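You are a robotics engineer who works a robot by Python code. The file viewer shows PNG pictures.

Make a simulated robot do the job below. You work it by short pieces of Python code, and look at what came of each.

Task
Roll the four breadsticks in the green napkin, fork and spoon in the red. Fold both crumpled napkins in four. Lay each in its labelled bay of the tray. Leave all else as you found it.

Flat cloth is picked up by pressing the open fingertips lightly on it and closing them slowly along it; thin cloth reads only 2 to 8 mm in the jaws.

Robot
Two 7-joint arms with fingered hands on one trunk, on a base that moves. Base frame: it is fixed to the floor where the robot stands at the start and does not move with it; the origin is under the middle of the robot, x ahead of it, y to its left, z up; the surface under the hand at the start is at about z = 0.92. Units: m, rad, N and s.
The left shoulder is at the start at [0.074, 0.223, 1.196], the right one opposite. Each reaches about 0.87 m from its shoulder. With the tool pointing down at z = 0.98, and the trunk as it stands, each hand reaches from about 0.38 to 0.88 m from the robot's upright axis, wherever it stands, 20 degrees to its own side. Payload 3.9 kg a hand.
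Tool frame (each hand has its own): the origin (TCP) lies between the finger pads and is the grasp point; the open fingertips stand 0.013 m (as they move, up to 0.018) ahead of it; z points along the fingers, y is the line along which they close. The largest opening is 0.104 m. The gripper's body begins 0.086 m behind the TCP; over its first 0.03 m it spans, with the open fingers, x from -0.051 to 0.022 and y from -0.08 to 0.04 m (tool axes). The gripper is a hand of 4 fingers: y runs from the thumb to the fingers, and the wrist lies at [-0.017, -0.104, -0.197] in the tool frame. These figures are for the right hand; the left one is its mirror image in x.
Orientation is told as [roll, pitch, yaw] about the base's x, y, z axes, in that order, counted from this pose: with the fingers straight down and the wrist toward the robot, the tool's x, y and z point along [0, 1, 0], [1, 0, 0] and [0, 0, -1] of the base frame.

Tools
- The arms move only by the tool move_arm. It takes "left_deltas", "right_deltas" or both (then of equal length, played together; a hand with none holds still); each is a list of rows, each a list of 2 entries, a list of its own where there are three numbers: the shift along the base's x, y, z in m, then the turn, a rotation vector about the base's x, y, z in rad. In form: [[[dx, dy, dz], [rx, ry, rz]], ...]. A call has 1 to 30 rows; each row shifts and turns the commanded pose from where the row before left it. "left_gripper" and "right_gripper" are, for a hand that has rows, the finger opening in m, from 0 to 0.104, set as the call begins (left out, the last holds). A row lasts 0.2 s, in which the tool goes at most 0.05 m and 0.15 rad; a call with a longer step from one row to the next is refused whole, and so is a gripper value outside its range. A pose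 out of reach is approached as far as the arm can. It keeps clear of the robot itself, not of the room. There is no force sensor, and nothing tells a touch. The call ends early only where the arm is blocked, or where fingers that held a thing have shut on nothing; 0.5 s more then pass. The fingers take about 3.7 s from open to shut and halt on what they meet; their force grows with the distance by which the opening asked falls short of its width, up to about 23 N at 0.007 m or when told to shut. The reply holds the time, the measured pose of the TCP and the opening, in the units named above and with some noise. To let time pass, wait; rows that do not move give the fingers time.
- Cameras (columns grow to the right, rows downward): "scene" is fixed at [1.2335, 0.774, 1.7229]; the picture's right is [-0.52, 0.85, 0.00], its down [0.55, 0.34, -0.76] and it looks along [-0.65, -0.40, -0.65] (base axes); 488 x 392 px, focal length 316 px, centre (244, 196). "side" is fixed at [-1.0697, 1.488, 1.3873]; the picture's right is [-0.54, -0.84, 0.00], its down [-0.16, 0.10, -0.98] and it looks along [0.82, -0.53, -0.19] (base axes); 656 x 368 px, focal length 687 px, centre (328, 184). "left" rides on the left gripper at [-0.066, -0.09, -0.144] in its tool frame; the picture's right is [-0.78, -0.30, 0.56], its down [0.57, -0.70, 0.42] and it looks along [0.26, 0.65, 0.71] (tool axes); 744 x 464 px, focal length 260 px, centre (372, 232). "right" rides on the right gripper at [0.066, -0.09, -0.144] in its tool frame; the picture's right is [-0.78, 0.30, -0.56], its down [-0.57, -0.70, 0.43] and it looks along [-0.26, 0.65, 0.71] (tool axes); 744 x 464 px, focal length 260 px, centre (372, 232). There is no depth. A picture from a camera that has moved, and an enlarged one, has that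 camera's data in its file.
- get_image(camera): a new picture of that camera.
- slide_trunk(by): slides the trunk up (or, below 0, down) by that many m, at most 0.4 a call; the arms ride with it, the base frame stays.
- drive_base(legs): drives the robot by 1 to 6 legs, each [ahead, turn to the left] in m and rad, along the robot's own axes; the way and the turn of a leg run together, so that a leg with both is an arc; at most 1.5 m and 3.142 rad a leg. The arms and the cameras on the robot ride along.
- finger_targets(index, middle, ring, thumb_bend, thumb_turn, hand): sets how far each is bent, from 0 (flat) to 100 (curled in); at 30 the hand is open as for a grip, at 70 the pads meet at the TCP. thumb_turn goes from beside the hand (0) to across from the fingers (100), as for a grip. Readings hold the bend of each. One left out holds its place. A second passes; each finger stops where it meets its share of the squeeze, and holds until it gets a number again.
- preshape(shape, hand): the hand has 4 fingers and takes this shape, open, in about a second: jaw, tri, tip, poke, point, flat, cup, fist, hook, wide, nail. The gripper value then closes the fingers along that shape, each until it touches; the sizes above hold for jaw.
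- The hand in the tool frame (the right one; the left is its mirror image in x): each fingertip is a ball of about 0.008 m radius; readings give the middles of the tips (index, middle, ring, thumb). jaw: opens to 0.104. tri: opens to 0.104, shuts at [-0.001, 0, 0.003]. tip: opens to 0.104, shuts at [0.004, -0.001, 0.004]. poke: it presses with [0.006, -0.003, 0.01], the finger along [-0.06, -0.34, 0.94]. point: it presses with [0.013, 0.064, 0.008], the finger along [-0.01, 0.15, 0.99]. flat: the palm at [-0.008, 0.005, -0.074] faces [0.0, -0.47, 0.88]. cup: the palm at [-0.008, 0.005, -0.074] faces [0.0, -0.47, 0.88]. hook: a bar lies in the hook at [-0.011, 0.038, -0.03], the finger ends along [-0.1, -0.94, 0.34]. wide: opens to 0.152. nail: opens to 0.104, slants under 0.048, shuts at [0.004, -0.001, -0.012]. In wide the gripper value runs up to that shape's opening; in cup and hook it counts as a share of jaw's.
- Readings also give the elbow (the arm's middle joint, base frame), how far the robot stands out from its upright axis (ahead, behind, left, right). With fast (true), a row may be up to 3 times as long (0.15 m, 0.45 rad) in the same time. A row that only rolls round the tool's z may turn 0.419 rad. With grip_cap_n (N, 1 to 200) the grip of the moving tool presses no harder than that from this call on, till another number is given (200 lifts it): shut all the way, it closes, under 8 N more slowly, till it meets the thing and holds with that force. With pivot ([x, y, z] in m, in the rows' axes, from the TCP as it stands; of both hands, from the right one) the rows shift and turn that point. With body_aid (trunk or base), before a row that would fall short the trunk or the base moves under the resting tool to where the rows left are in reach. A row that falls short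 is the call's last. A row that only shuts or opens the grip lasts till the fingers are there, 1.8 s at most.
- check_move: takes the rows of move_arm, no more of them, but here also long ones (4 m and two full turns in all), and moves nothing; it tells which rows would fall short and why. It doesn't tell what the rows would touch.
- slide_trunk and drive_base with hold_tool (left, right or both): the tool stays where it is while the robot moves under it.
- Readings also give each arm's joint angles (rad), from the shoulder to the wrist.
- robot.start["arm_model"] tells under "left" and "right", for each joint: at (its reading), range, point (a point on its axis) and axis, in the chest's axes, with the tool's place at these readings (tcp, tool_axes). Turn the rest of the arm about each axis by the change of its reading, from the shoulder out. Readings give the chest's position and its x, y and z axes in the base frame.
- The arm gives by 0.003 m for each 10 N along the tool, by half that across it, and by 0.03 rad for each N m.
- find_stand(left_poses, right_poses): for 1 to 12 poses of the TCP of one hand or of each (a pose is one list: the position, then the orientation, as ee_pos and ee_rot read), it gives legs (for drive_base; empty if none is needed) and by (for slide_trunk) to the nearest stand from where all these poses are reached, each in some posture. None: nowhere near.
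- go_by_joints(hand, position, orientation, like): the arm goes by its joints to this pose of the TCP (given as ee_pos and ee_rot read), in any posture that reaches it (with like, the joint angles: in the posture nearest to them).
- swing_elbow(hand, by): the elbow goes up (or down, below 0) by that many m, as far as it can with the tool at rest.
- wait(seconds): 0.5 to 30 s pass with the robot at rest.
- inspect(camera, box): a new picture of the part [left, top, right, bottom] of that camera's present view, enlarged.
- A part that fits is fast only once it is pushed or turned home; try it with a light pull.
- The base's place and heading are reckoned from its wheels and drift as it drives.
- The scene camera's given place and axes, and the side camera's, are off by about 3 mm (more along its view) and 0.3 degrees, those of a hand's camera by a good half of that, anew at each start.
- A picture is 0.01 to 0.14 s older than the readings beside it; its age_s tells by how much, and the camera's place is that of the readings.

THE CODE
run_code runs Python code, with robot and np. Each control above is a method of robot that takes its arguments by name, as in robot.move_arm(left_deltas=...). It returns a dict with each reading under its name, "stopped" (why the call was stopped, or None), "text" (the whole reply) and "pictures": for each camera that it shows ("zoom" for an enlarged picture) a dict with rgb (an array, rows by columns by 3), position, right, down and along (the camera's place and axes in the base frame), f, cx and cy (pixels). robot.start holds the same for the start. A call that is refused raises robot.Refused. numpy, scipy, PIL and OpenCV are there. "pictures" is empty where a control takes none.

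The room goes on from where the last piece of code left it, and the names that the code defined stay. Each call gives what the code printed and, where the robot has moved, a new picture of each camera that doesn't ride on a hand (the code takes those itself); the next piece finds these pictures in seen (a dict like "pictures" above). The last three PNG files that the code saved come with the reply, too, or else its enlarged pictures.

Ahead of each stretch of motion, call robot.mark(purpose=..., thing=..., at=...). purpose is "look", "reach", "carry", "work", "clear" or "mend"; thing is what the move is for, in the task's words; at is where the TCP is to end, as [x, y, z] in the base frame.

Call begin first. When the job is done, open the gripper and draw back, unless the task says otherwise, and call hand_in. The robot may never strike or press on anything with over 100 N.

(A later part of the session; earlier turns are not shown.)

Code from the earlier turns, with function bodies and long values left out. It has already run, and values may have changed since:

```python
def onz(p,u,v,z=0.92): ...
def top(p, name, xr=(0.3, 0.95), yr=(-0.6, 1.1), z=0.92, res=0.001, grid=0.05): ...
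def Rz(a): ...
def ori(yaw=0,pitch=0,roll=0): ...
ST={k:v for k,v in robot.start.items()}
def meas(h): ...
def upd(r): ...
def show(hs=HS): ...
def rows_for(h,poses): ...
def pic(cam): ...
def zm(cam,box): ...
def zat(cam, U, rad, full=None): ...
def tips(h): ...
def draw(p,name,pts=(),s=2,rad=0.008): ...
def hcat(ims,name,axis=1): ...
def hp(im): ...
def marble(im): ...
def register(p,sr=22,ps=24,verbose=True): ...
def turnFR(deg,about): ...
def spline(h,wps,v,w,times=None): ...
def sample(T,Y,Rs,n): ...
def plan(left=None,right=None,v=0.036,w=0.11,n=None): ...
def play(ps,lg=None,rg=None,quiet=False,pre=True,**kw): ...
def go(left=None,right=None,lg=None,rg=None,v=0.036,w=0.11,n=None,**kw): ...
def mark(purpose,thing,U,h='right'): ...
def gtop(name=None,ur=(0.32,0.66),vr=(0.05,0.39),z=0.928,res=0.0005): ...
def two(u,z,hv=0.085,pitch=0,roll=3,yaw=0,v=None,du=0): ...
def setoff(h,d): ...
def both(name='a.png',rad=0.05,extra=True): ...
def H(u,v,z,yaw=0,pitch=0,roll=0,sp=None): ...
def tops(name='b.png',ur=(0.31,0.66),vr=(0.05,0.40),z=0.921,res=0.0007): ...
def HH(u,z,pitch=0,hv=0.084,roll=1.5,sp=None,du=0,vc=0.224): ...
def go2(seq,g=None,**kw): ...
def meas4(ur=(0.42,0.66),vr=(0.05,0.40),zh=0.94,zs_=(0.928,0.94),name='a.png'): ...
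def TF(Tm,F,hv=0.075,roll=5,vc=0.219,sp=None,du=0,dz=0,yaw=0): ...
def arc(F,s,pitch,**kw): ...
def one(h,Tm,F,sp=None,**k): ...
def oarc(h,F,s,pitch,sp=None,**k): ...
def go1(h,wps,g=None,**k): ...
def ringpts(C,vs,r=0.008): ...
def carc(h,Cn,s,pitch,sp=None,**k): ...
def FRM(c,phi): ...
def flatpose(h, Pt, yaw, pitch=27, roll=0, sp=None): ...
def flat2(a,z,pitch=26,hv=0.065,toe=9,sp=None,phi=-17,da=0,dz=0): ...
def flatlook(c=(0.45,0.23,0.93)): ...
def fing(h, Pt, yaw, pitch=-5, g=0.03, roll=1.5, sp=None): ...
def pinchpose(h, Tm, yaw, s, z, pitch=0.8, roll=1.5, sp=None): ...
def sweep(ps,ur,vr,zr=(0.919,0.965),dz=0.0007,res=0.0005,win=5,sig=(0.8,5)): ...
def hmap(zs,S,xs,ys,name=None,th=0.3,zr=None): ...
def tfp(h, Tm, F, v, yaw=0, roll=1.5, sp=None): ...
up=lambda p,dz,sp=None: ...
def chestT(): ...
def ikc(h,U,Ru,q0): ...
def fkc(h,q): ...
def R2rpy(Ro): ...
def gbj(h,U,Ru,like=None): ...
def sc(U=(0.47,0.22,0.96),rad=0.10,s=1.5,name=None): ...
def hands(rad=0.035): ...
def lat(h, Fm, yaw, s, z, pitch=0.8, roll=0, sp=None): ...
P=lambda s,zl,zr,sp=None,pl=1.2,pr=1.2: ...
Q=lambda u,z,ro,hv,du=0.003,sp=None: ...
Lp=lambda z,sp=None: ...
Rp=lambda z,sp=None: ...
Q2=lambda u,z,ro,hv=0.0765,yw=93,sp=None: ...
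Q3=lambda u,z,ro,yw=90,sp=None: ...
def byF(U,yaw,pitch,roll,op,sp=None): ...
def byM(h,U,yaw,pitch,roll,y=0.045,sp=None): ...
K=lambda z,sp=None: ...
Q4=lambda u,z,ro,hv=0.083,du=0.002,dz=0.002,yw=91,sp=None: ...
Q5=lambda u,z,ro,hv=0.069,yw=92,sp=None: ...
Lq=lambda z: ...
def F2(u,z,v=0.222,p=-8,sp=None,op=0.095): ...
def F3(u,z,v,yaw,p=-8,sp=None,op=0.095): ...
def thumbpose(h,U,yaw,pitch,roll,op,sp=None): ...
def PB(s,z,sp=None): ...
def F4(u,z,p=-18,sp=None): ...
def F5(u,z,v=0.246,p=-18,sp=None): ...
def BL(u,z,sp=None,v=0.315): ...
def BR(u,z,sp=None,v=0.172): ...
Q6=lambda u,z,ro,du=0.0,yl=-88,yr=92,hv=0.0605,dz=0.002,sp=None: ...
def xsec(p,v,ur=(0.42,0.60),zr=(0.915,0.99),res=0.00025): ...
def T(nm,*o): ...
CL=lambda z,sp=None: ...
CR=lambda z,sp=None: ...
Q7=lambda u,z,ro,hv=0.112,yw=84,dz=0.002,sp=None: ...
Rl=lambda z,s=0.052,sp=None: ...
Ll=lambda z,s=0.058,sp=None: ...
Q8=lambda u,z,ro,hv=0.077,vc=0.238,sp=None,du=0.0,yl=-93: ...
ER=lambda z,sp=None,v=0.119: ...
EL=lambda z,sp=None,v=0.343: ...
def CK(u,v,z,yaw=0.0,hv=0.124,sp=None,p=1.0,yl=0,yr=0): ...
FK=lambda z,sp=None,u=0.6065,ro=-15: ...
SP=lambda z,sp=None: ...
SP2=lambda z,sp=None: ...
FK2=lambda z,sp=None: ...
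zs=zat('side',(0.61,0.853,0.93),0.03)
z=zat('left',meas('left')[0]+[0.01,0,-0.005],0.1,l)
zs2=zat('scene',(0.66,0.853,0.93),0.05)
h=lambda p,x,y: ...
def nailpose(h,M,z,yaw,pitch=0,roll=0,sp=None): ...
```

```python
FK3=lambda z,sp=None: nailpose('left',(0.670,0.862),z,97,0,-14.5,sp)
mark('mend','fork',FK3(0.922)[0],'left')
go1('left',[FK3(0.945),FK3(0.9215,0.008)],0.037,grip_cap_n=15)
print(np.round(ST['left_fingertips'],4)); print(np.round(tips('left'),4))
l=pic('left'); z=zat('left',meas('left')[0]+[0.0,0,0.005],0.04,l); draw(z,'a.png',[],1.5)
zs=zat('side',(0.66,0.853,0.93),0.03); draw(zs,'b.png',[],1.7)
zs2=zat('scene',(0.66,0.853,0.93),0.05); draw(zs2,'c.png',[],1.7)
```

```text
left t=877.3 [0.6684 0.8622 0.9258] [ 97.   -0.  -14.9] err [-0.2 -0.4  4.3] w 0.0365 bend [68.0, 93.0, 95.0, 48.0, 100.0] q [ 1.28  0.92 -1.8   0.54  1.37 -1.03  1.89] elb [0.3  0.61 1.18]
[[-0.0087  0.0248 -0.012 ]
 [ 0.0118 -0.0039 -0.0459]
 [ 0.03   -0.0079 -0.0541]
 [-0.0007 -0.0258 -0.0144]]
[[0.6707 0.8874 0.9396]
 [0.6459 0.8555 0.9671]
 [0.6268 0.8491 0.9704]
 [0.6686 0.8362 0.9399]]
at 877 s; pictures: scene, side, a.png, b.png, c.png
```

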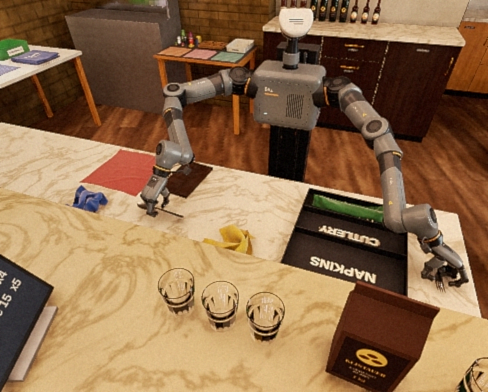

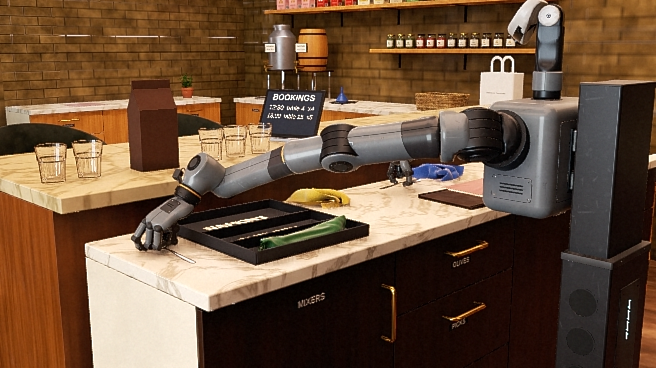

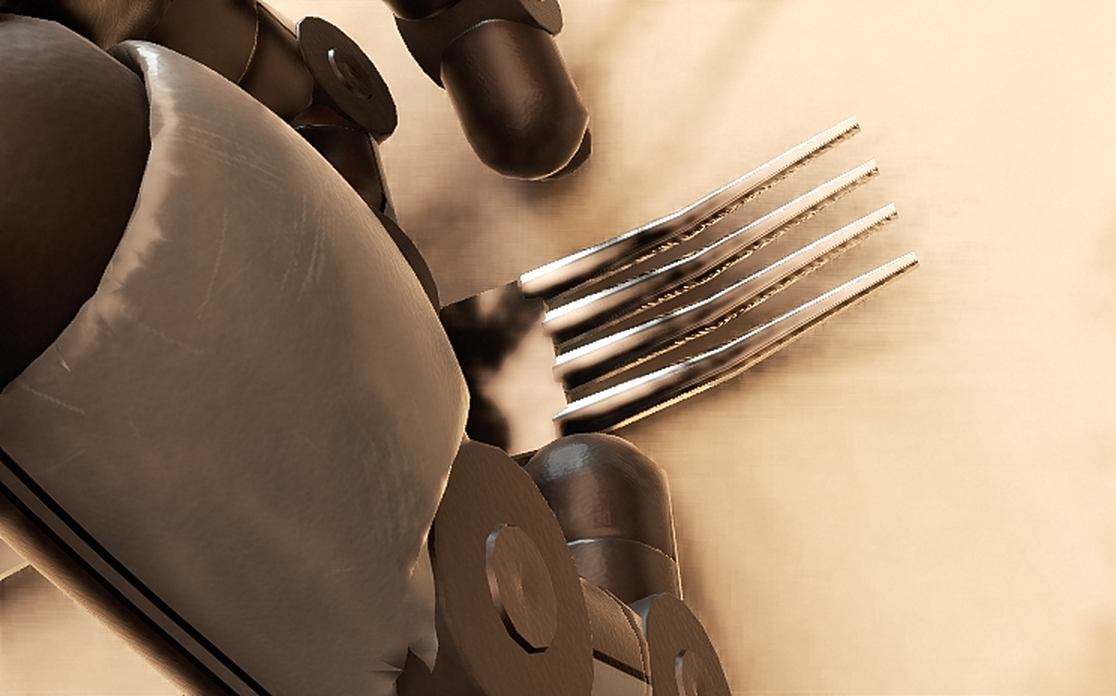

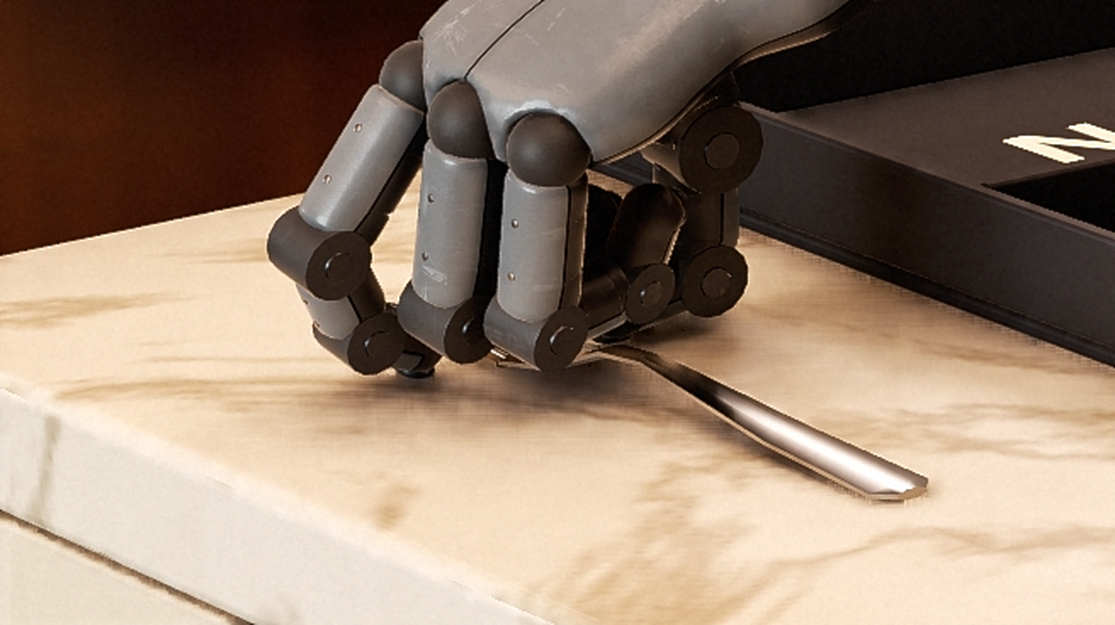

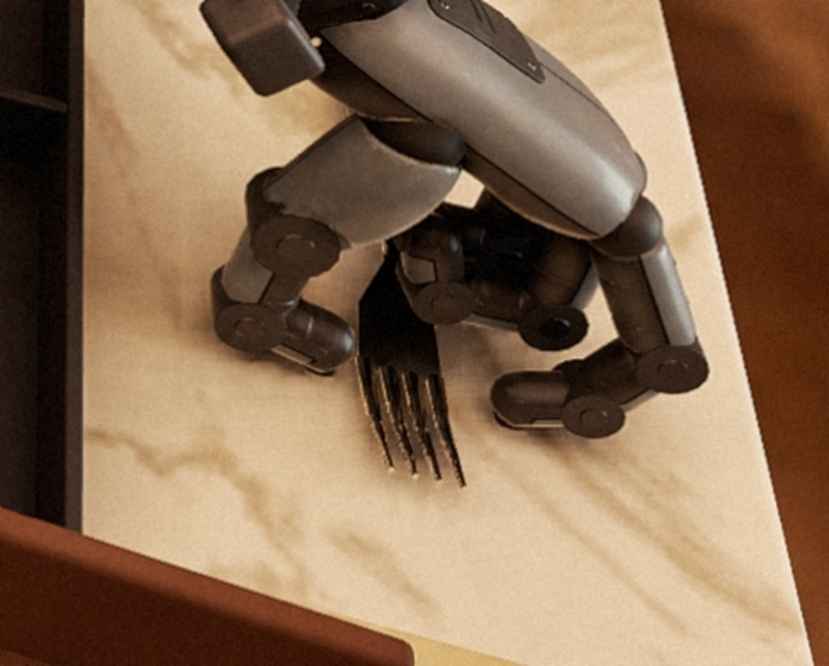

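```python
FK3=lambda z,sp=None: nailpose('left',(0.675,0.857),z,97,0,-14.5,sp)
go1('left',[FK3(0.9228)],None,n=3)
print(np.round(ST['left_fingertips'],4)); print(np.round(tips('left'),4))
l=pic('left'); z=zat('left',meas('left')[0]+[0.0,0,0.005],0.04,l); draw(z,'a.png',[],1.5)
zs2=zat('scene',(0.66,0.853,0.93),0.05); draw(zs2,'c.png',[],1.7)
```

```text
left t=878.3 [0.6719 0.8589 0.9264] [ 97.   -0.1 -14.9] err [-1.7  1.4  3.6] w 0.037 bend [68.0, 93.0, 95.0, 46.0, 100.0] q [ 1.28  0.88 -1.79  0.48  1.39 -1.03  1.86] elb [0.31 0.6  1.17]
[[-0.0087  0.0248 -0.012 ]
 [ 0.0118 -0.0039 -0.0459]
 [ 0.03   -0.0079 -0.0541]
 [ 0.0003 -0.0263 -0.0136]]
[[0.6742 0.8842 0.9402]
 [0.6493 0.8523 0.9677]
 [0.6303 0.846  0.971 ]
 [0.6713 0.8324 0.9395]]
at 878 s; pictures: scene, side, a.png, c.png
```

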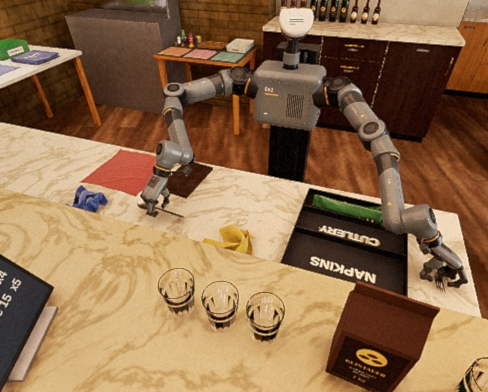

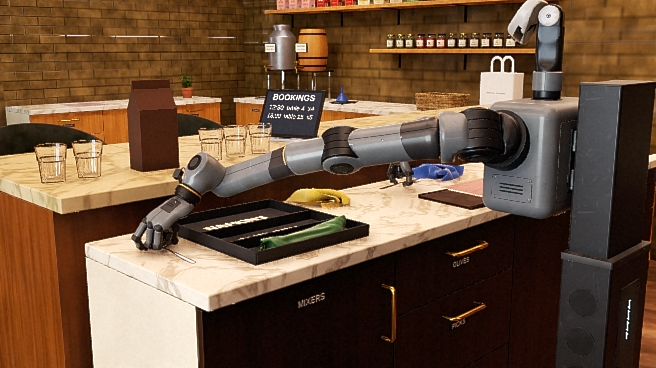

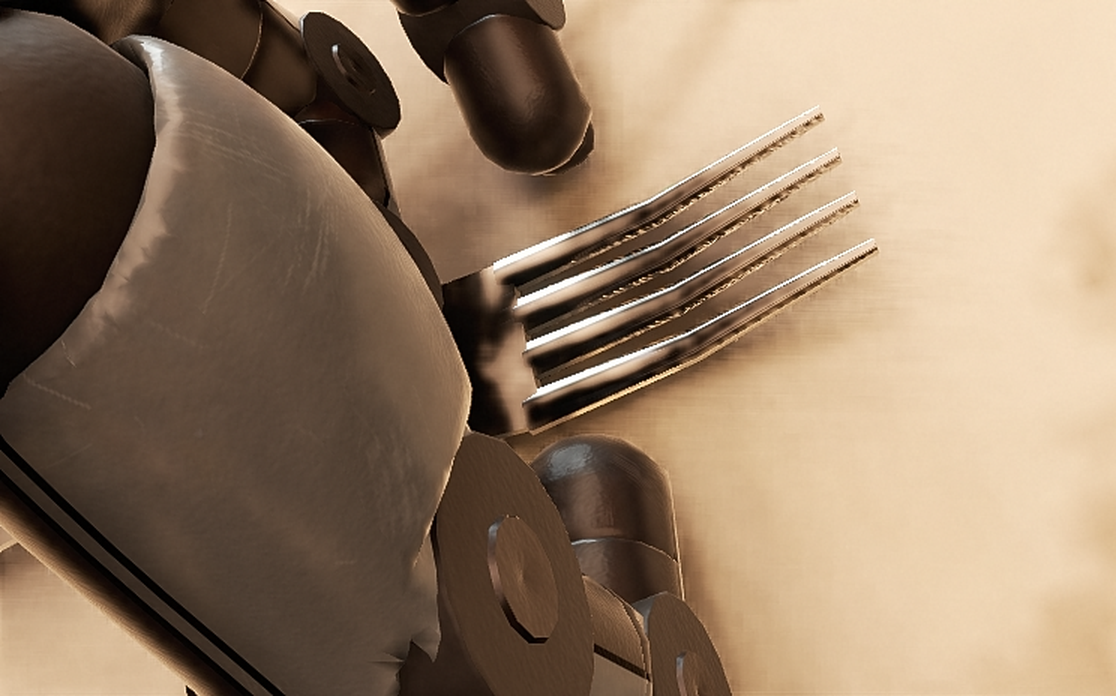

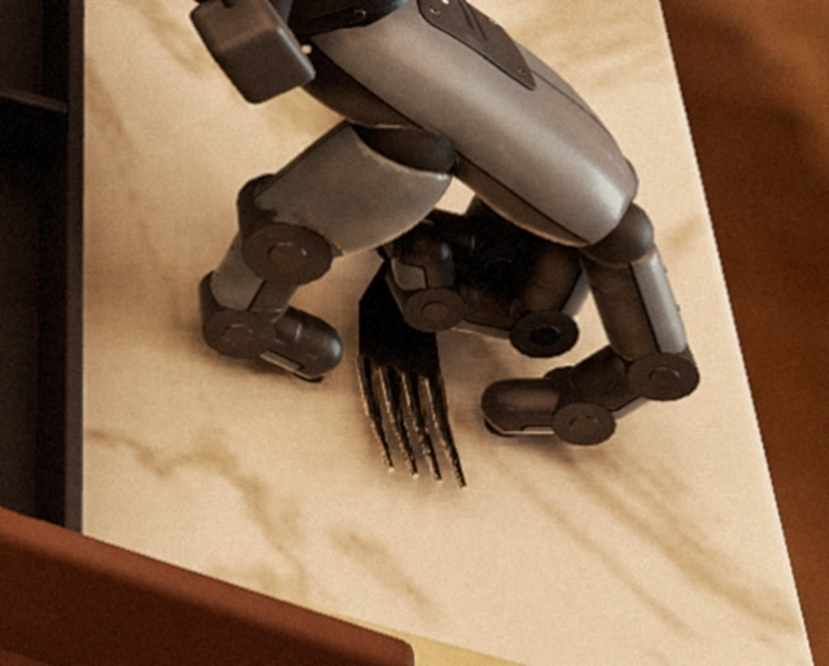

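```python
go1('left',[FK3(0.9248)],0.0,n=6,grip_cap_n=15)
print(np.round(ST['left_fingertips'],4))
l=pic('left'); z=zat('left',meas('left')[0]+[0.0,0,0.005],0.04,l); draw(z,'a.png',[],1.5)
zs2=zat('scene',(0.66,0.853,0.93),0.05); draw(zs2,'c.png',[],1.7)
```

```text
left t=880.6 [0.6739 0.8569 0.927 ] [ 97.   -0.  -14.8] err [ 0.3 -0.6  2.2] w 0.016 bend [73.0, 100.0, 100.0, 50.0, 100.0] q [ 1.28  0.87 -1.79  0.46  1.39 -1.03  1.86] elb [0.31 0.6  1.17]
[[-0.0082  0.0144 -0.0107]
 [ 0.0106 -0.002  -0.0561]
 [ 0.0303 -0.0056 -0.0631]
 [ 0.0002 -0.0202 -0.0126]]
at 881 s; pictures: scene, side, a.png, c.png
```

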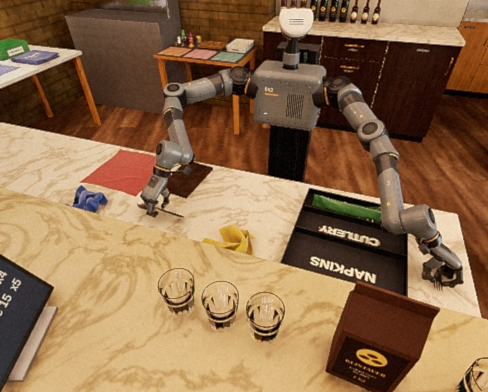

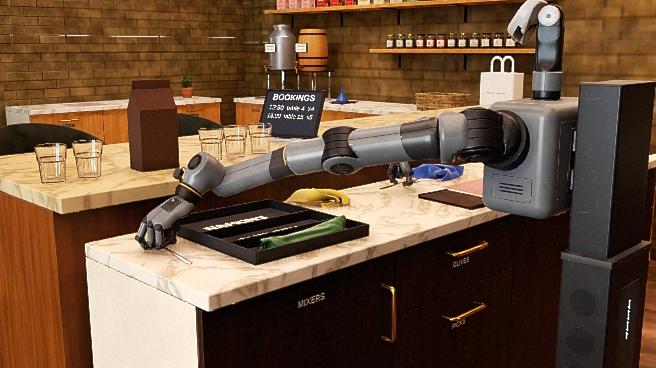

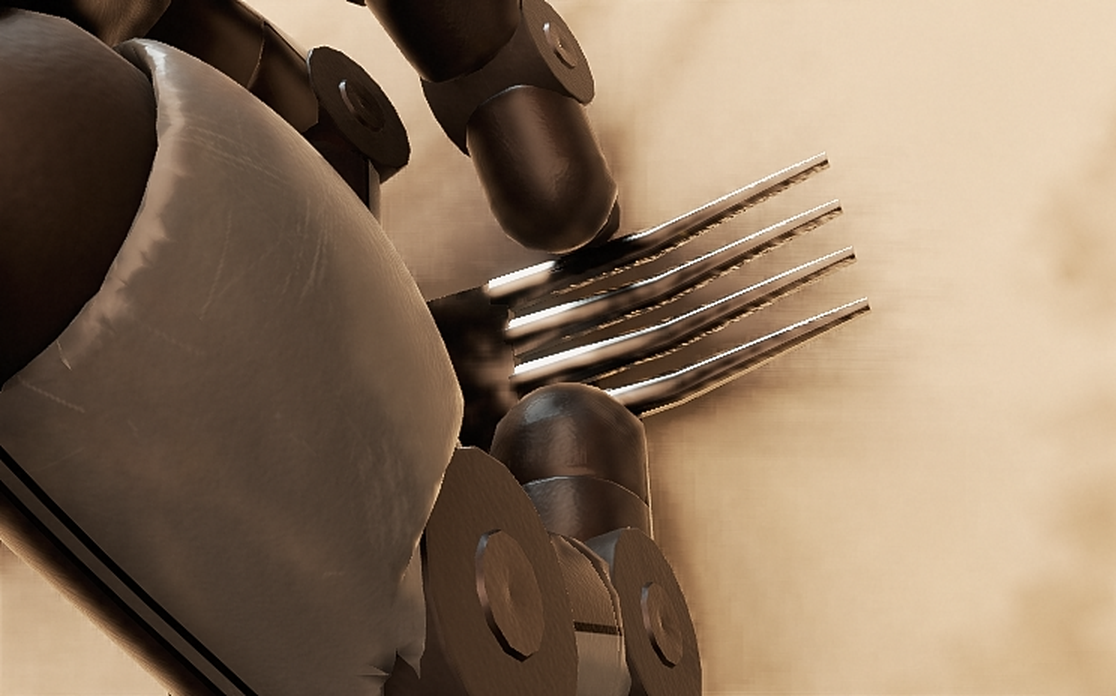

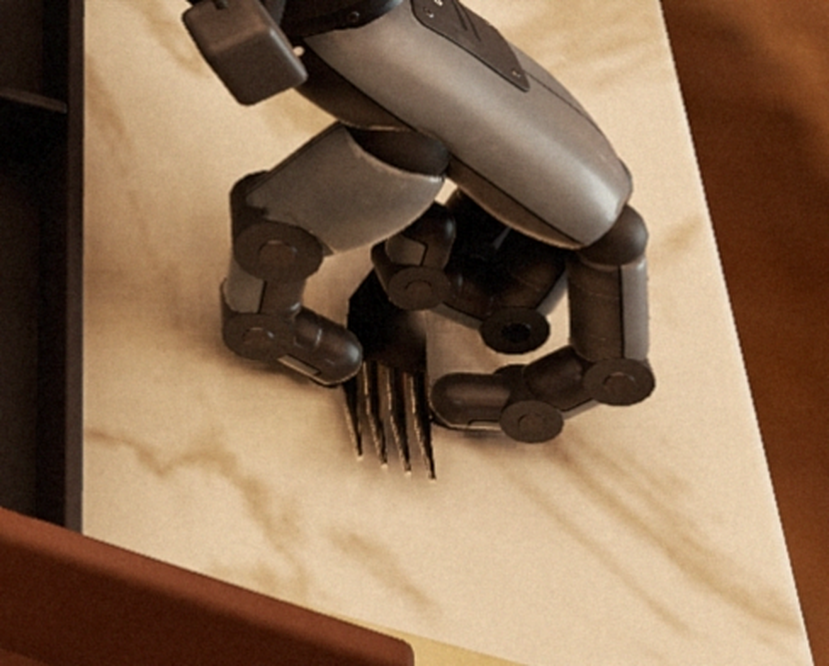

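```python
mark('carry','fork',FK3(0.95)[0],'left')
try: go([FK3(0.95)],None,n=6)
except RuntimeError as e: print(e)
print(np.round(ST['left_fingertips'],4))
l=pic('left'); z=zat('left',meas('left')[0]+[0.0,0,0.005],0.08,l); draw(z,'a.png',[],1.5)
zs=zat('side',(0.62,0.853,0.94),0.03); draw(zs,'b.png',[],1.7)
```

```text
STOPPED: stopped in row 6 (left hand): the held thing left the tool; the commanded pose is now the measured one
t: 882.1
left_ee_pos: [0.4717, 0.9899, 0.9517]
left_ee_rot: [-0.257, 0.0, 1.913]
left_grip_width: 0.0
left_shape: nail
left_bend: [76.0, 94.0, 96.0, 51.0, 100.0]
left_fingertips: [[-0.0068, 0.0041, -0.012], [0.0108, -0.0039, -0.0466], [0.0294, -0.0073, -0.0562], [-0.0014, -0.0101, -0.013]]
left_joint angles: [1.323, 0.953, -1.778, 0.579, 1.354, -1.077, 1.881]
left_elbow: [0.1609, 0.6651, 1.1911]
right_ee_pos: [0.6862, 0.0732, 0.9385]
right_ee_rot: [-0.002, -0.002, -0.063]
right_grip_width: 0.0241
right_shape: nail
right_bend: [72.0, 100.0, 100.0, 50.0, 100.0]
right_fingertips: [[0.009, 0.0186,
left t=882.1 [0.6735 0.8584 0.9497] [ 97.   -0.  -14.7] err [-0.1  0.8 -0.3] w 0.0 bend [76.0, 94.0, 96.0, 51.0, 100.0] q [ 1.32  0.95 -1.78  0.58  1.35 -1.08  1.88] elb [0.3  0.62 1.19]
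stopped
[[-0.0068  0.0041 -0.012 ]
 [ 0.0108 -0.0039 -0.0466]
 [ 0.0294 -0.0073 -0.0562]
 [-0.0014 -0.0101 -0.013 ]]
at 882 s; pictures: scene, side, a.png, b.png
```

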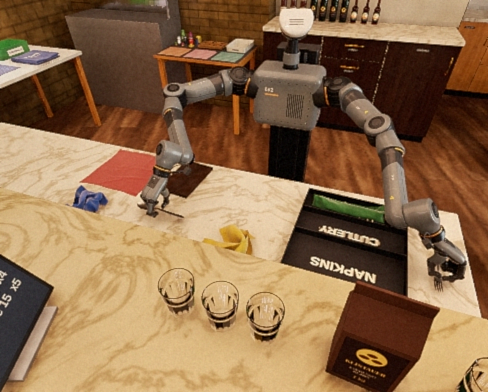

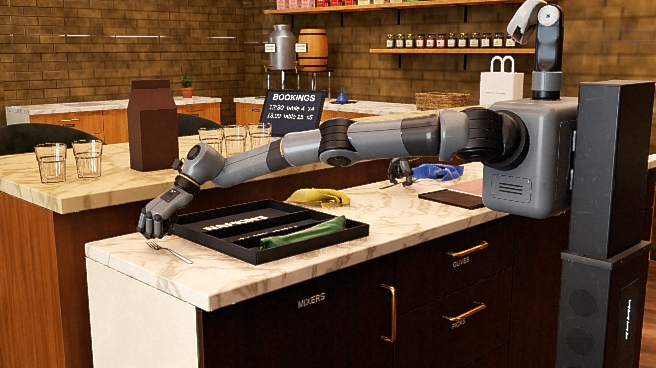

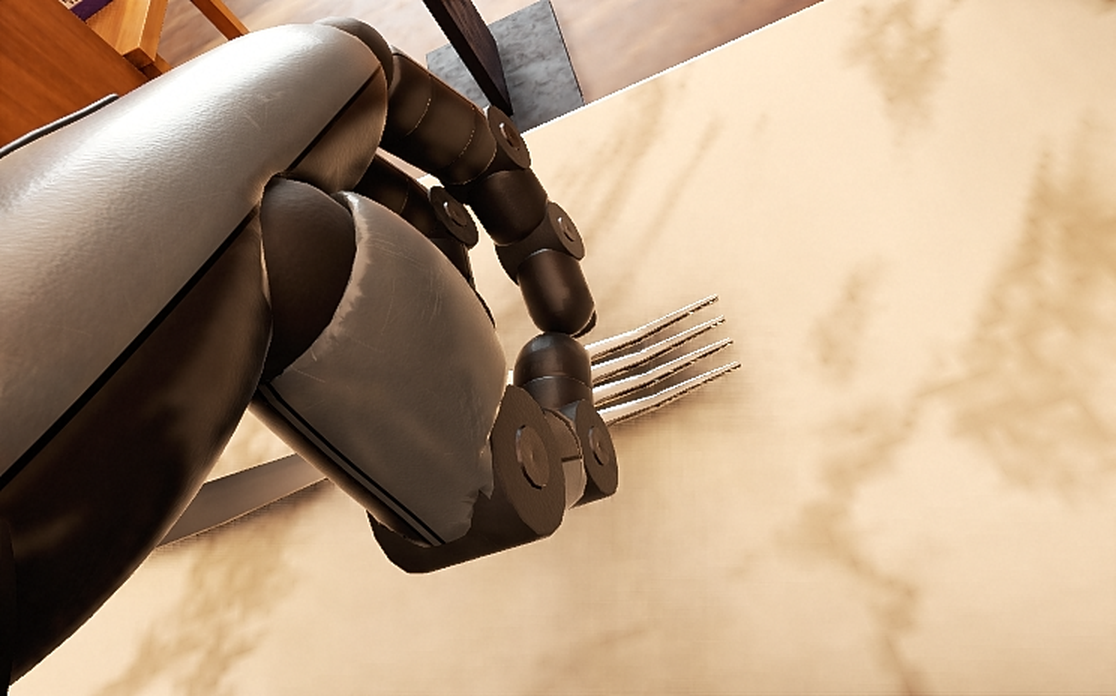

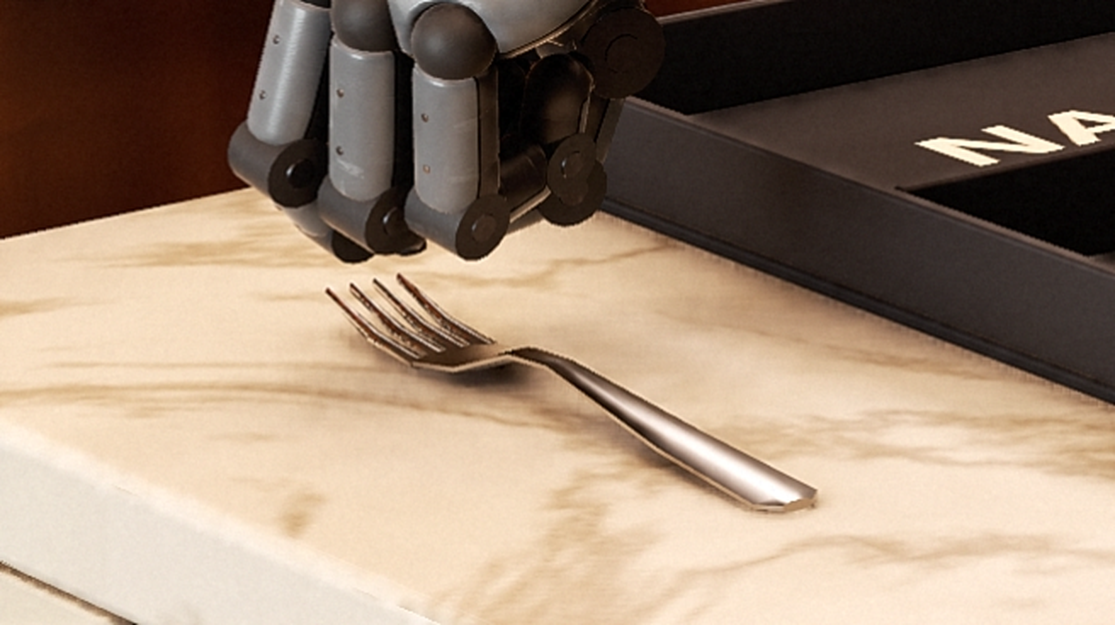

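```python
l=pic('left'); z=zat('left',meas('left')[0]+[-0.03,0,-0.005],0.12,l)
im1=top(z,None,(0.5,0.73),(0.80,0.92),z=0.933,res=0.00025,grid=0.02)
zs2=zat('scene',(0.61,0.853,0.93),0.12)
im2=top(zs2,None,(0.5,0.73),(0.80,0.92),z=0.923,res=0.00025,grid=0.02)
hcat([im1,im2],'a.png')
zs3=zat('scene',(0.42,0.853,0.92),0.16)
top(zs3,'b.png',(0.25,0.62),(0.72,0.99),z=0.92,res=0.0005,grid=0.02);
```

```text
at 882 s; pictures: a.png, b.png
```

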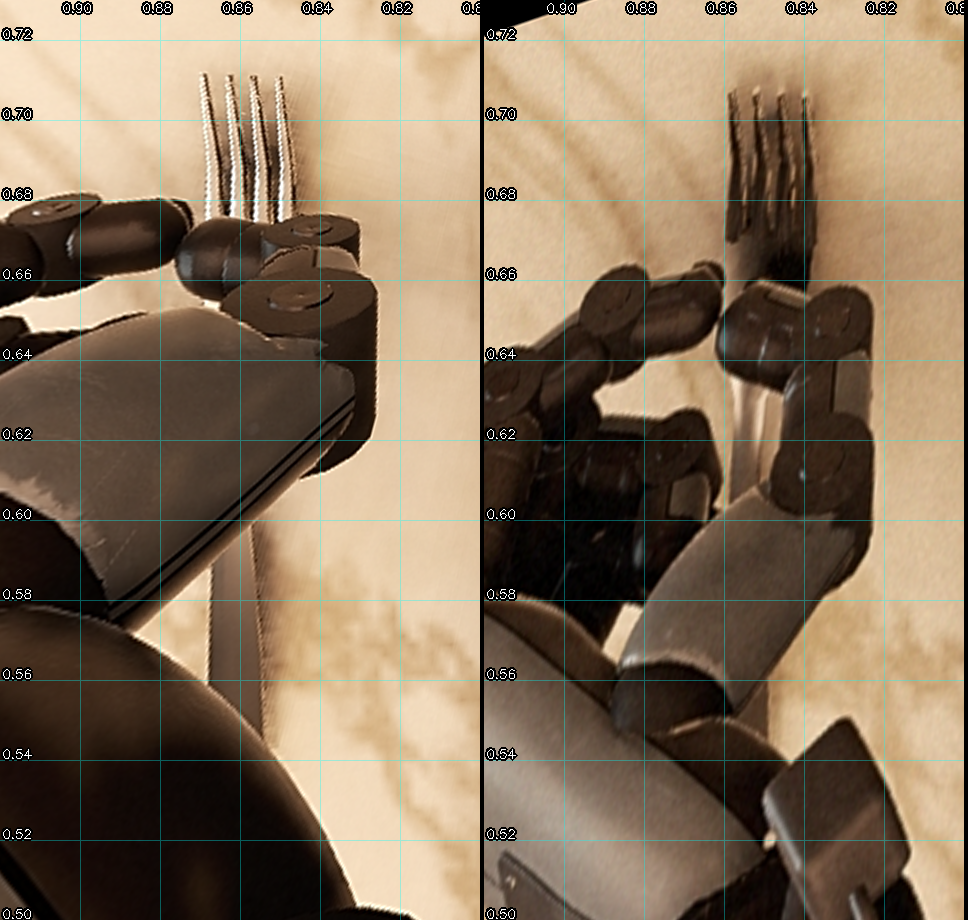

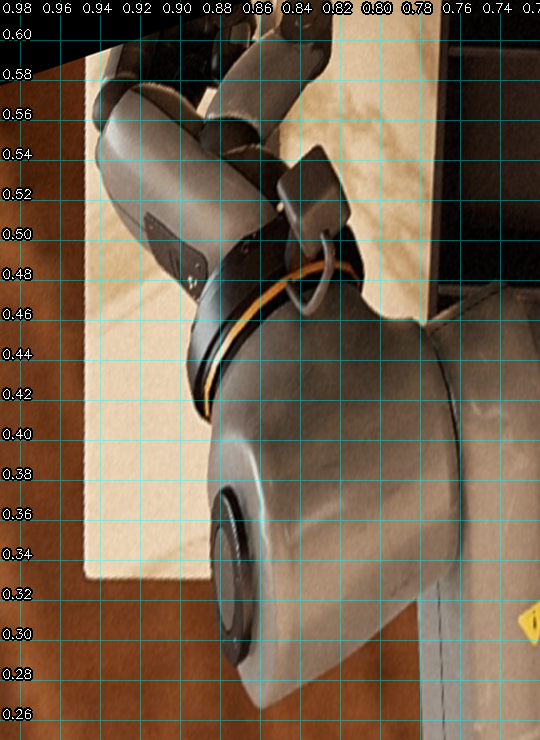

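```python
FD=lambda u,z,sp=None: nailpose('left',(u,0.859),z,99,0,-2,sp)
mark('mend','fork',FD(0.612,0.922)[0],'left')
go1('left',[FD(0.614,0.942),FD(0.612,0.9225,0.008)],0.032,grip_cap_n=8)
r=upd(robot.move_arm(left_deltas=[[[0,0,0],[0,0,0]]],left_gripper=0.0)); show(['left'])
mark('work','fork',FD(0.45,0.92)[0],'left')
go([FD(0.45,0.9195,0.02)],None)
l=pic('left'); z=zat('left',meas('left')[0]+[0,0,-0.005],0.13,l); draw(z,'a.png',[],1.5)
zs=zat('side',(0.43,0.853,0.93),0.03); draw(zs,'b.png',[],1.7)
```

```text
left t=883.5 [0.6077 0.8589 0.9242] [99.2 -0.  -2. ] err [-0.  -0.1  1.7] w 0.0315 bend [70.0, 93.0, 95.0, 50.0, 100.0] q [ 1.31  1.09 -1.77  0.8   1.35 -1.26  1.87] elb [0.28 0.65 1.2 ]
left t=885.2 [0.6075 0.8588 0.9244] [99.1 -0.  -2. ] err [-0.2 -0.2  1.9] w 0.0141 bend [74.0, 97.0, 99.0, 50.0, 100.0] q [ 1.31  1.09 -1.77  0.81  1.35 -1.26  1.87] elb [0.28 0.65 1.2 ]
left t=887.5 [0.4446 0.8594 0.9201] [99.2  0.2 -1.9] err [-1.1  0.4  0.6] w 0.0131 bend [74.0, 100.0, 100.0, 50.0, 100.0] q [ 1.3   1.74 -1.83  1.74  1.12 -1.26  2.19] elb [0.12 0.73 1.27]
at 887 s; pictures: scene, side, a.png, b.png
```

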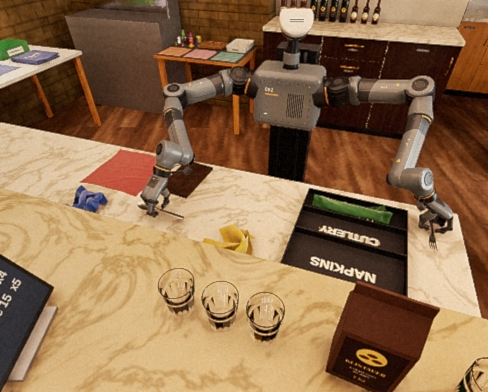

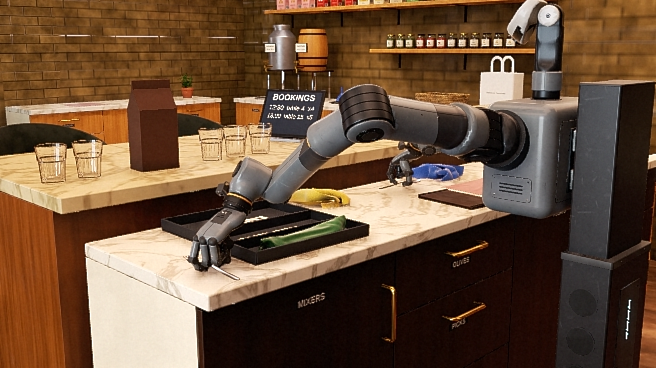

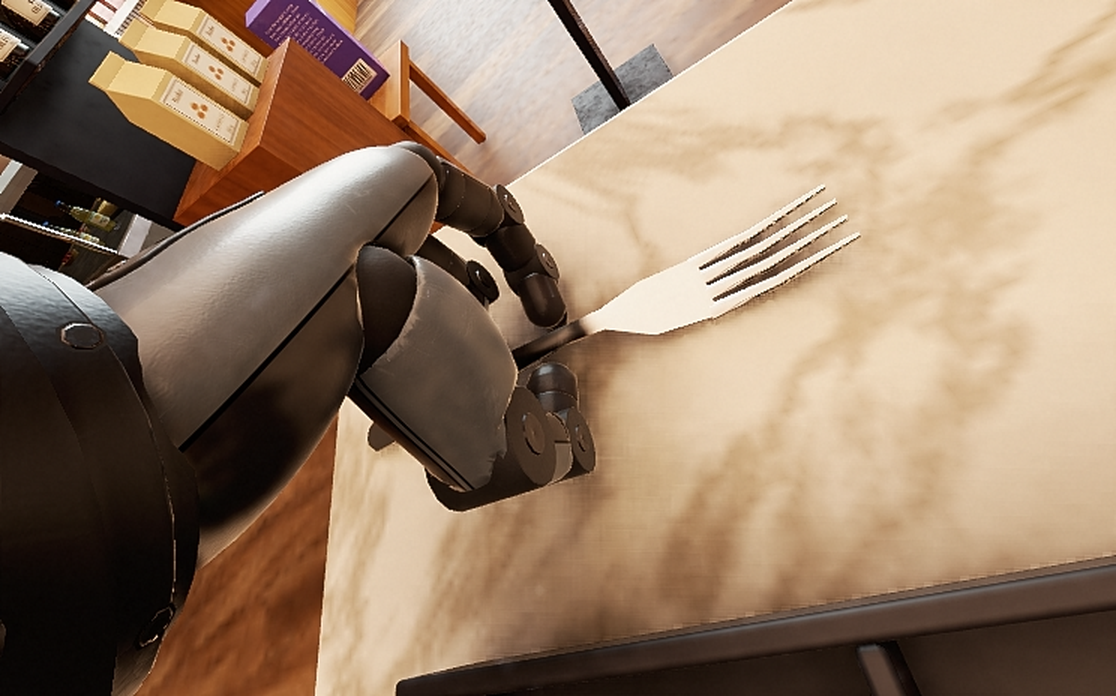

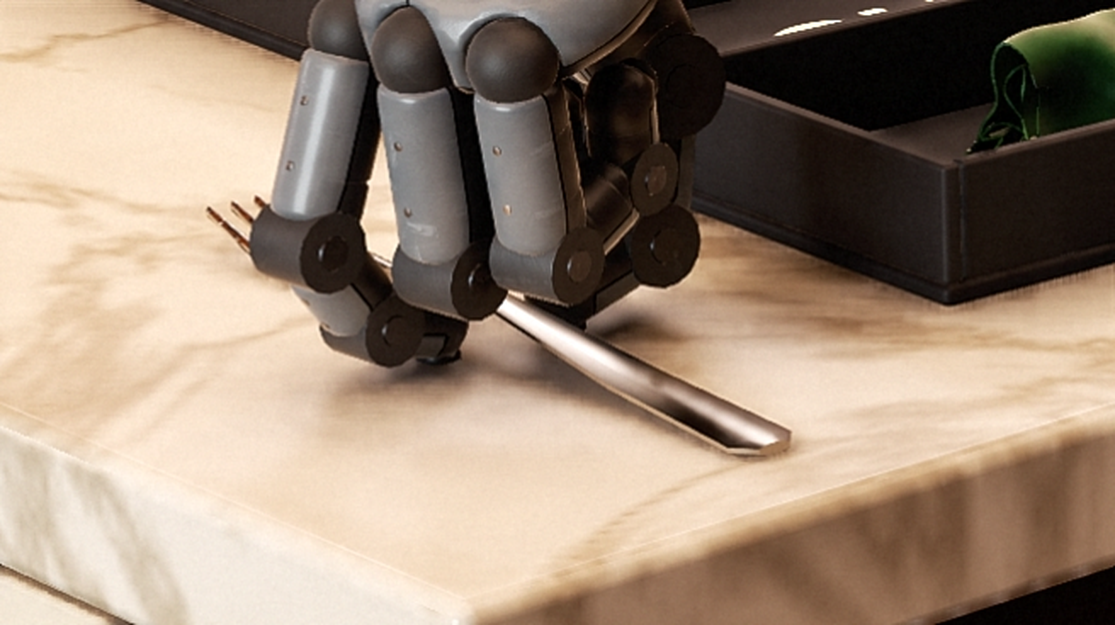

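```python
for zz in (0.922,0.924):
    print(zz,'edge',[np.round(onz(z,x/1.5,y/1.5,zz),4) for x,y in [(338,420),(328,540),(316,690)]],'end',np.round(onz(z,369/1.5,438/1.5,zz+0.002),4),'tips',np.round(onz(z,842/1.5,208/1.5,zz+0.011),4))
im=top(z,'a.png',(0.28,0.58),(0.76,0.96),z=0.925,res=0.0004,grid=0.02)
print(np.round(tips('left'),4))
```

```text
0.922 edge [array([0.3306, 0.8754, 0.922 ]), array([0.3318, 0.8257, 0.922 ]), array([0.3331, 0.7797, 0.922 ])] end [0.3546 0.8591 0.924 ] tips [0.5484 0.8592 0.933 ]
0.924 edge [array([0.3333, 0.8741, 0.924 ]), array([0.3344, 0.8251, 0.924 ]), array([0.3357, 0.7797, 0.924 ])] end [0.3569 0.858  0.926 ] tips [0.5479 0.8581 0.935 ]
[[0.4499 0.8735 0.9315]
 [0.4326 0.8555 0.9767]
 [0.4134 0.8492 0.9832]
 [0.4483 0.8415 0.9338]]
at 887 s; pictures: a.png
```

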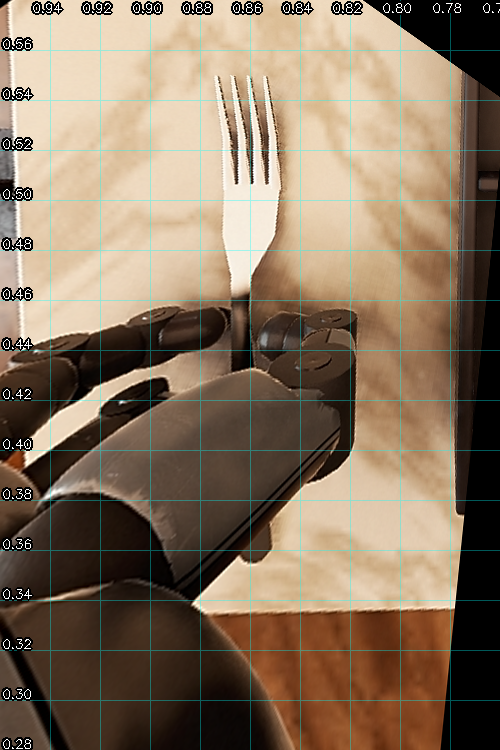

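```python
mark('work','fork',FD(0.368,0.917)[0],'left')
go([FD(0.368,0.9172,0.016)],None)
r=upd(robot.move_arm(left_deltas=[[[0,0,0],[0,0,0]]],left_gripper=0.031))
mark('reach','fork',(0.308,0.859,0.962),'left')
go([FD(0.366,0.94),H(0.308,0.859,0.962,90,0,0)],None)
r=upd(robot.preshape(shape='jaw',hand='left')); show(['left'])
l=pic('left'); z=zat('left',meas('left')[0]+[0.02,0,-0.035],0.10,l); draw(z,'a.png',[],1.5)
im=top(z,'b.png',(0.24,0.50),(0.78,0.94),z=0.925,res=0.0003,grid=0.02)
```

```text
left t=888.9 [0.3634 0.859  0.9189] [99.2  0.2 -1.9] err [-0.3 -0.   1.7] w 0.0133 bend [74.0, 100.0, 100.0, 50.0, 100.0] q [ 1.23  1.99 -1.84  2.    1.02 -1.22  2.24] elb [0.05 0.73 1.29]
STOPPED: stopped in row 3 (left hand): the held thing left the tool; the commanded pose is now the measured one
t: 891.6
left_ee_pos: [0.1391, 0.916, 0.958]
left_ee_rot: [-0.016, -0.003, 1.868]
left_grip_width: 0.0308
left_shape: nail
left_bend: [71.0, 93.0, 95.0, 50.0, 100.0]
left_fingertips: [[-0.0095, 0.0222, -0.0115], [0.0113, -0.0036, -0.046], [0.0299, -0.0063, -0.0535], [-0.0007, -0.0243, -0.0124]]
left_joint angles: [1.342, 2.176, -1.892, 2.122, 0.986, -1.234, 2.08]
left_elbow: [-0.1528, 0.702, 1.2991]
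right_ee_pos: [0.6867, 0.0737, 0.9378]
right_ee_rot: [-0.002, -0.002, -0.063]
right_grip_width: 0.023
right_shape: nail
right_bend: [72.0, 100.0, 100.0, 50.0, 100.0]
right_fingertips: [[0.009, 0.01
left t=891.6 [0.3328 0.8591 0.956 ] [94.4  0.2 -0.9] err [24.8  0.1 -6. ] w 0.0308 bend [71.0, 93.0, 95.0, 50.0, 100.0] q [ 1.34  2.18 -1.89  2.12  0.99 -1.23  2.08] elb [0.   0.72 1.3 ]
Traceback (most recent call last):
  File "code318", line 5, in <module>
    go([FD(0.366,0.94),H(0.308,0.859,0.962,90,0,0)],None)
    ~~^^^^^^^^^^^^^^^^^^^^^^^^^^^^^^^^^^^^^^^^^^^^^^^^^^^
  File "code13", line 48, in go
    return play(plan(left,right,v,w,n),lg,rg,**kw)
  File "code13", line 42, in play
    print(r['text'][:600]); show(list(ps)); sync(); raise RuntimeError('stopped')
                                                    ^^^^^^^^^^^^^^^^^^^^^^^^^^^^^
RuntimeError: stopped
at 892 s; pictures: scene, side
```

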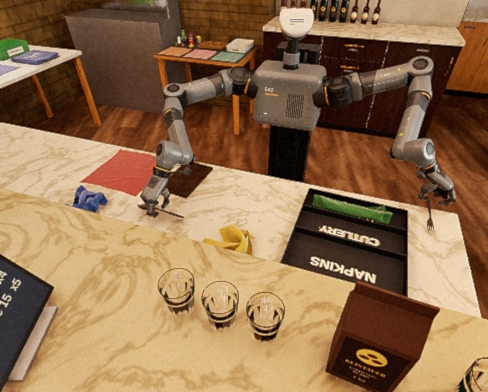

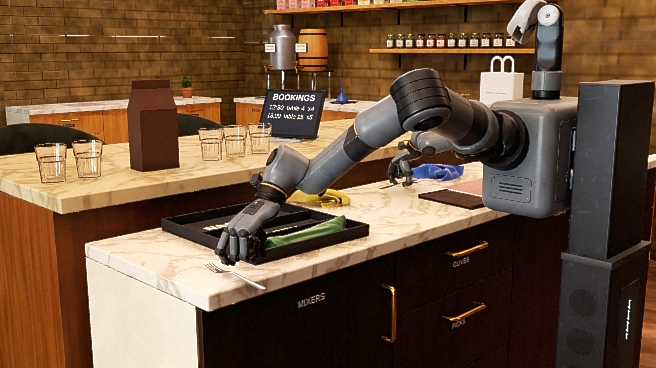

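```python
go1('left',[H(0.308,0.859,0.962,90,0,0)],None)
r=upd(robot.preshape(shape='jaw',hand='left')); show(['left'])
l=pic('left'); z=zat('left',meas('left')[0]+[0.02,0,-0.035],0.10,l); draw(z,'a.png',[],1.5)
im=top(z,'b.png',(0.24,0.50),(0.78,0.94),z=0.925,res=0.0003,grid=0.02)
```

```text
left t=893.0 [0.3066 0.8593 0.9626] [90.  -0.1 -0.1] err [-1.4  0.3  0.6] w 0.0308 bend [71.0, 93.0, 95.0, 50.0, 100.0] q [ 1.32  2.28 -1.89  2.19  0.95 -1.18  1.98] elb [-0.03  0.71  1.3 ]
left t=893.9 [0.3061 0.8594 0.9627] [90.  -0.1 -0.1] err [-1.9  0.4  0.7] w 0.092 bend [32.0, 35.0, 34.0, 35.0, 98.0] q [ 1.32  2.28 -1.89  2.19  0.95 -1.18  1.98] elb [-0.03  0.71  1.3 ]
at 894 s; pictures: scene, side, a.png, b.png
```

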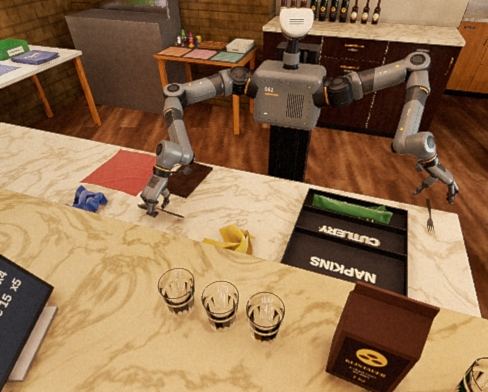

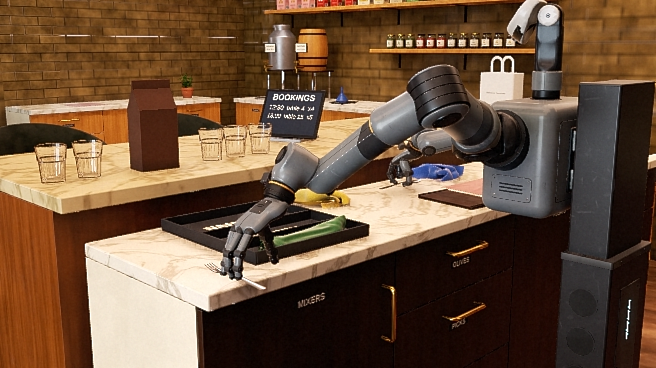

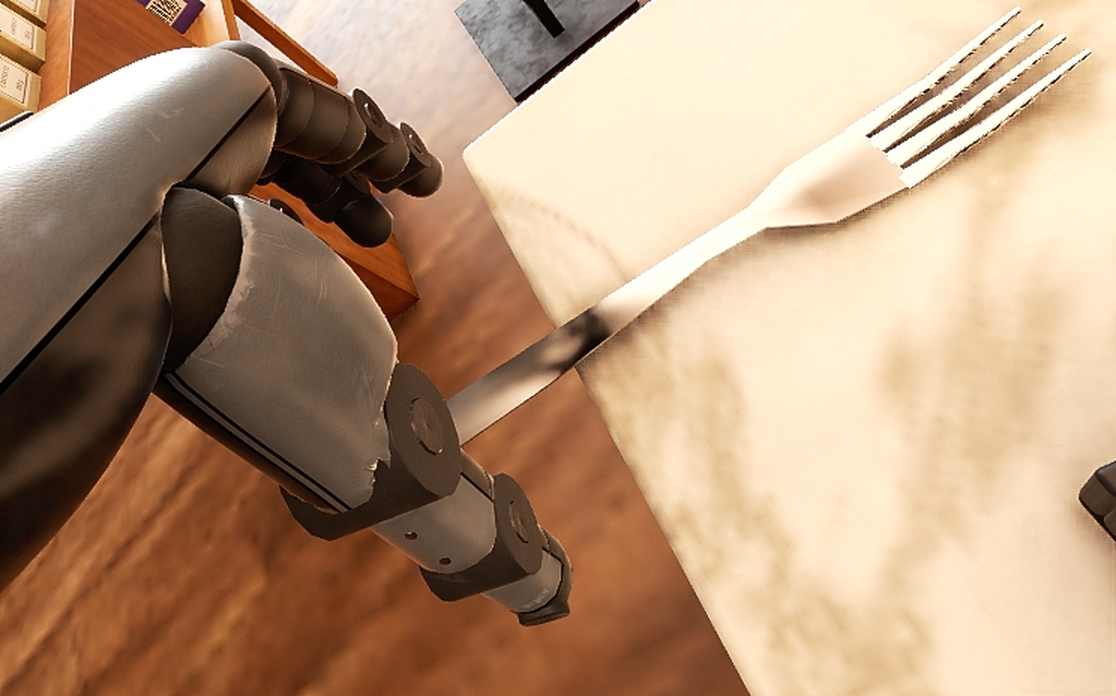

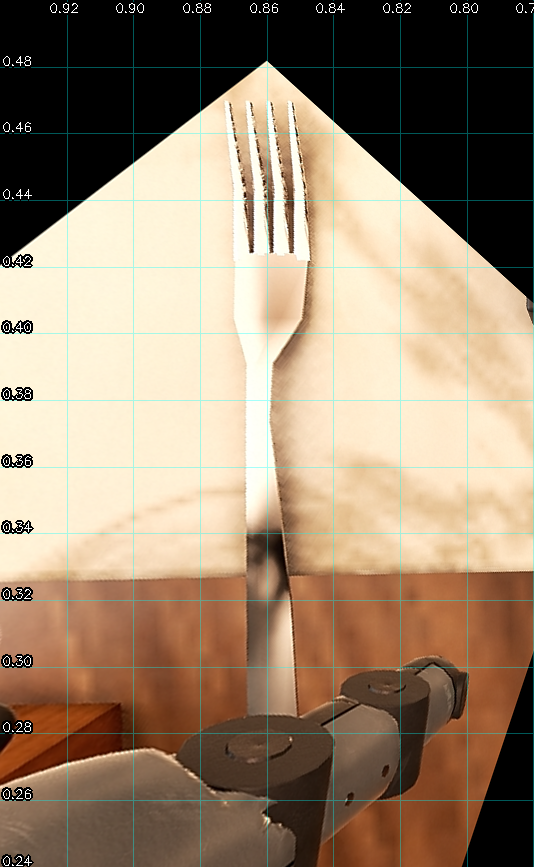

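```python
FE=lambda z,sp=None: H(0.304,0.8585,z,90,0,0,sp)
mark('reach','fork',FE(0.93)[0],'left')
go1('left',[FE(0.930,0.005)],0.03,grip_cap_n=15)
print(np.round(tips('left'),4))
r=upd(robot.move_arm(left_deltas=[[[0,0,0],[0,0,0]]],left_gripper=0.0)); show(['left'])
print(np.round(tips('left'),4))
l=pic('left'); z=zat('left',meas('left')[0]+[0.0,0,-0.005],0.05,l); draw(z,'a.png',[],1.5)
zs=zat('side',(0.32,0.853,0.93),0.03); draw(zs,'b.png',[],1.7)
```

```text
left t=895.8 [0.3023 0.8592 0.931 ] [90.   0.1  0. ] err [-1.7  0.7  1. ] w 0.0293 bend [59.0, 59.0, 58.0, 59.0, 100.0] q [ 1.27  2.24 -1.94  2.17  0.89 -1.11  2.07] elb [-0.01  0.71  1.3 ]
[[0.3112 0.8815 0.9268]
 [0.2912 0.8809 0.9274]
 [0.2708 0.8822 0.9299]
 [0.3032 0.8352 0.9283]]
STOPPED: stopped in row 1 (left hand): the held thing left the tool; the commanded pose is now the measured one
left t=897.9 [0.3024 0.858  0.9307] [90.   0.1 -0.1] err [-1.6 -0.5  0.7] w 0.0 bend [70.0, 71.0, 71.0, 70.0, 100.0] q [ 1.27  2.24 -1.95  2.18  0.88 -1.11  2.07] elb [-0.01  0.71  1.3 ]
[[0.3096 0.8642 0.9264]
 [0.2913 0.8643 0.9269]
 [0.2723 0.8623 0.9308]
 [0.302  0.8526 0.9286]]
at 898 s; pictures: scene, side, a.png, b.png
```

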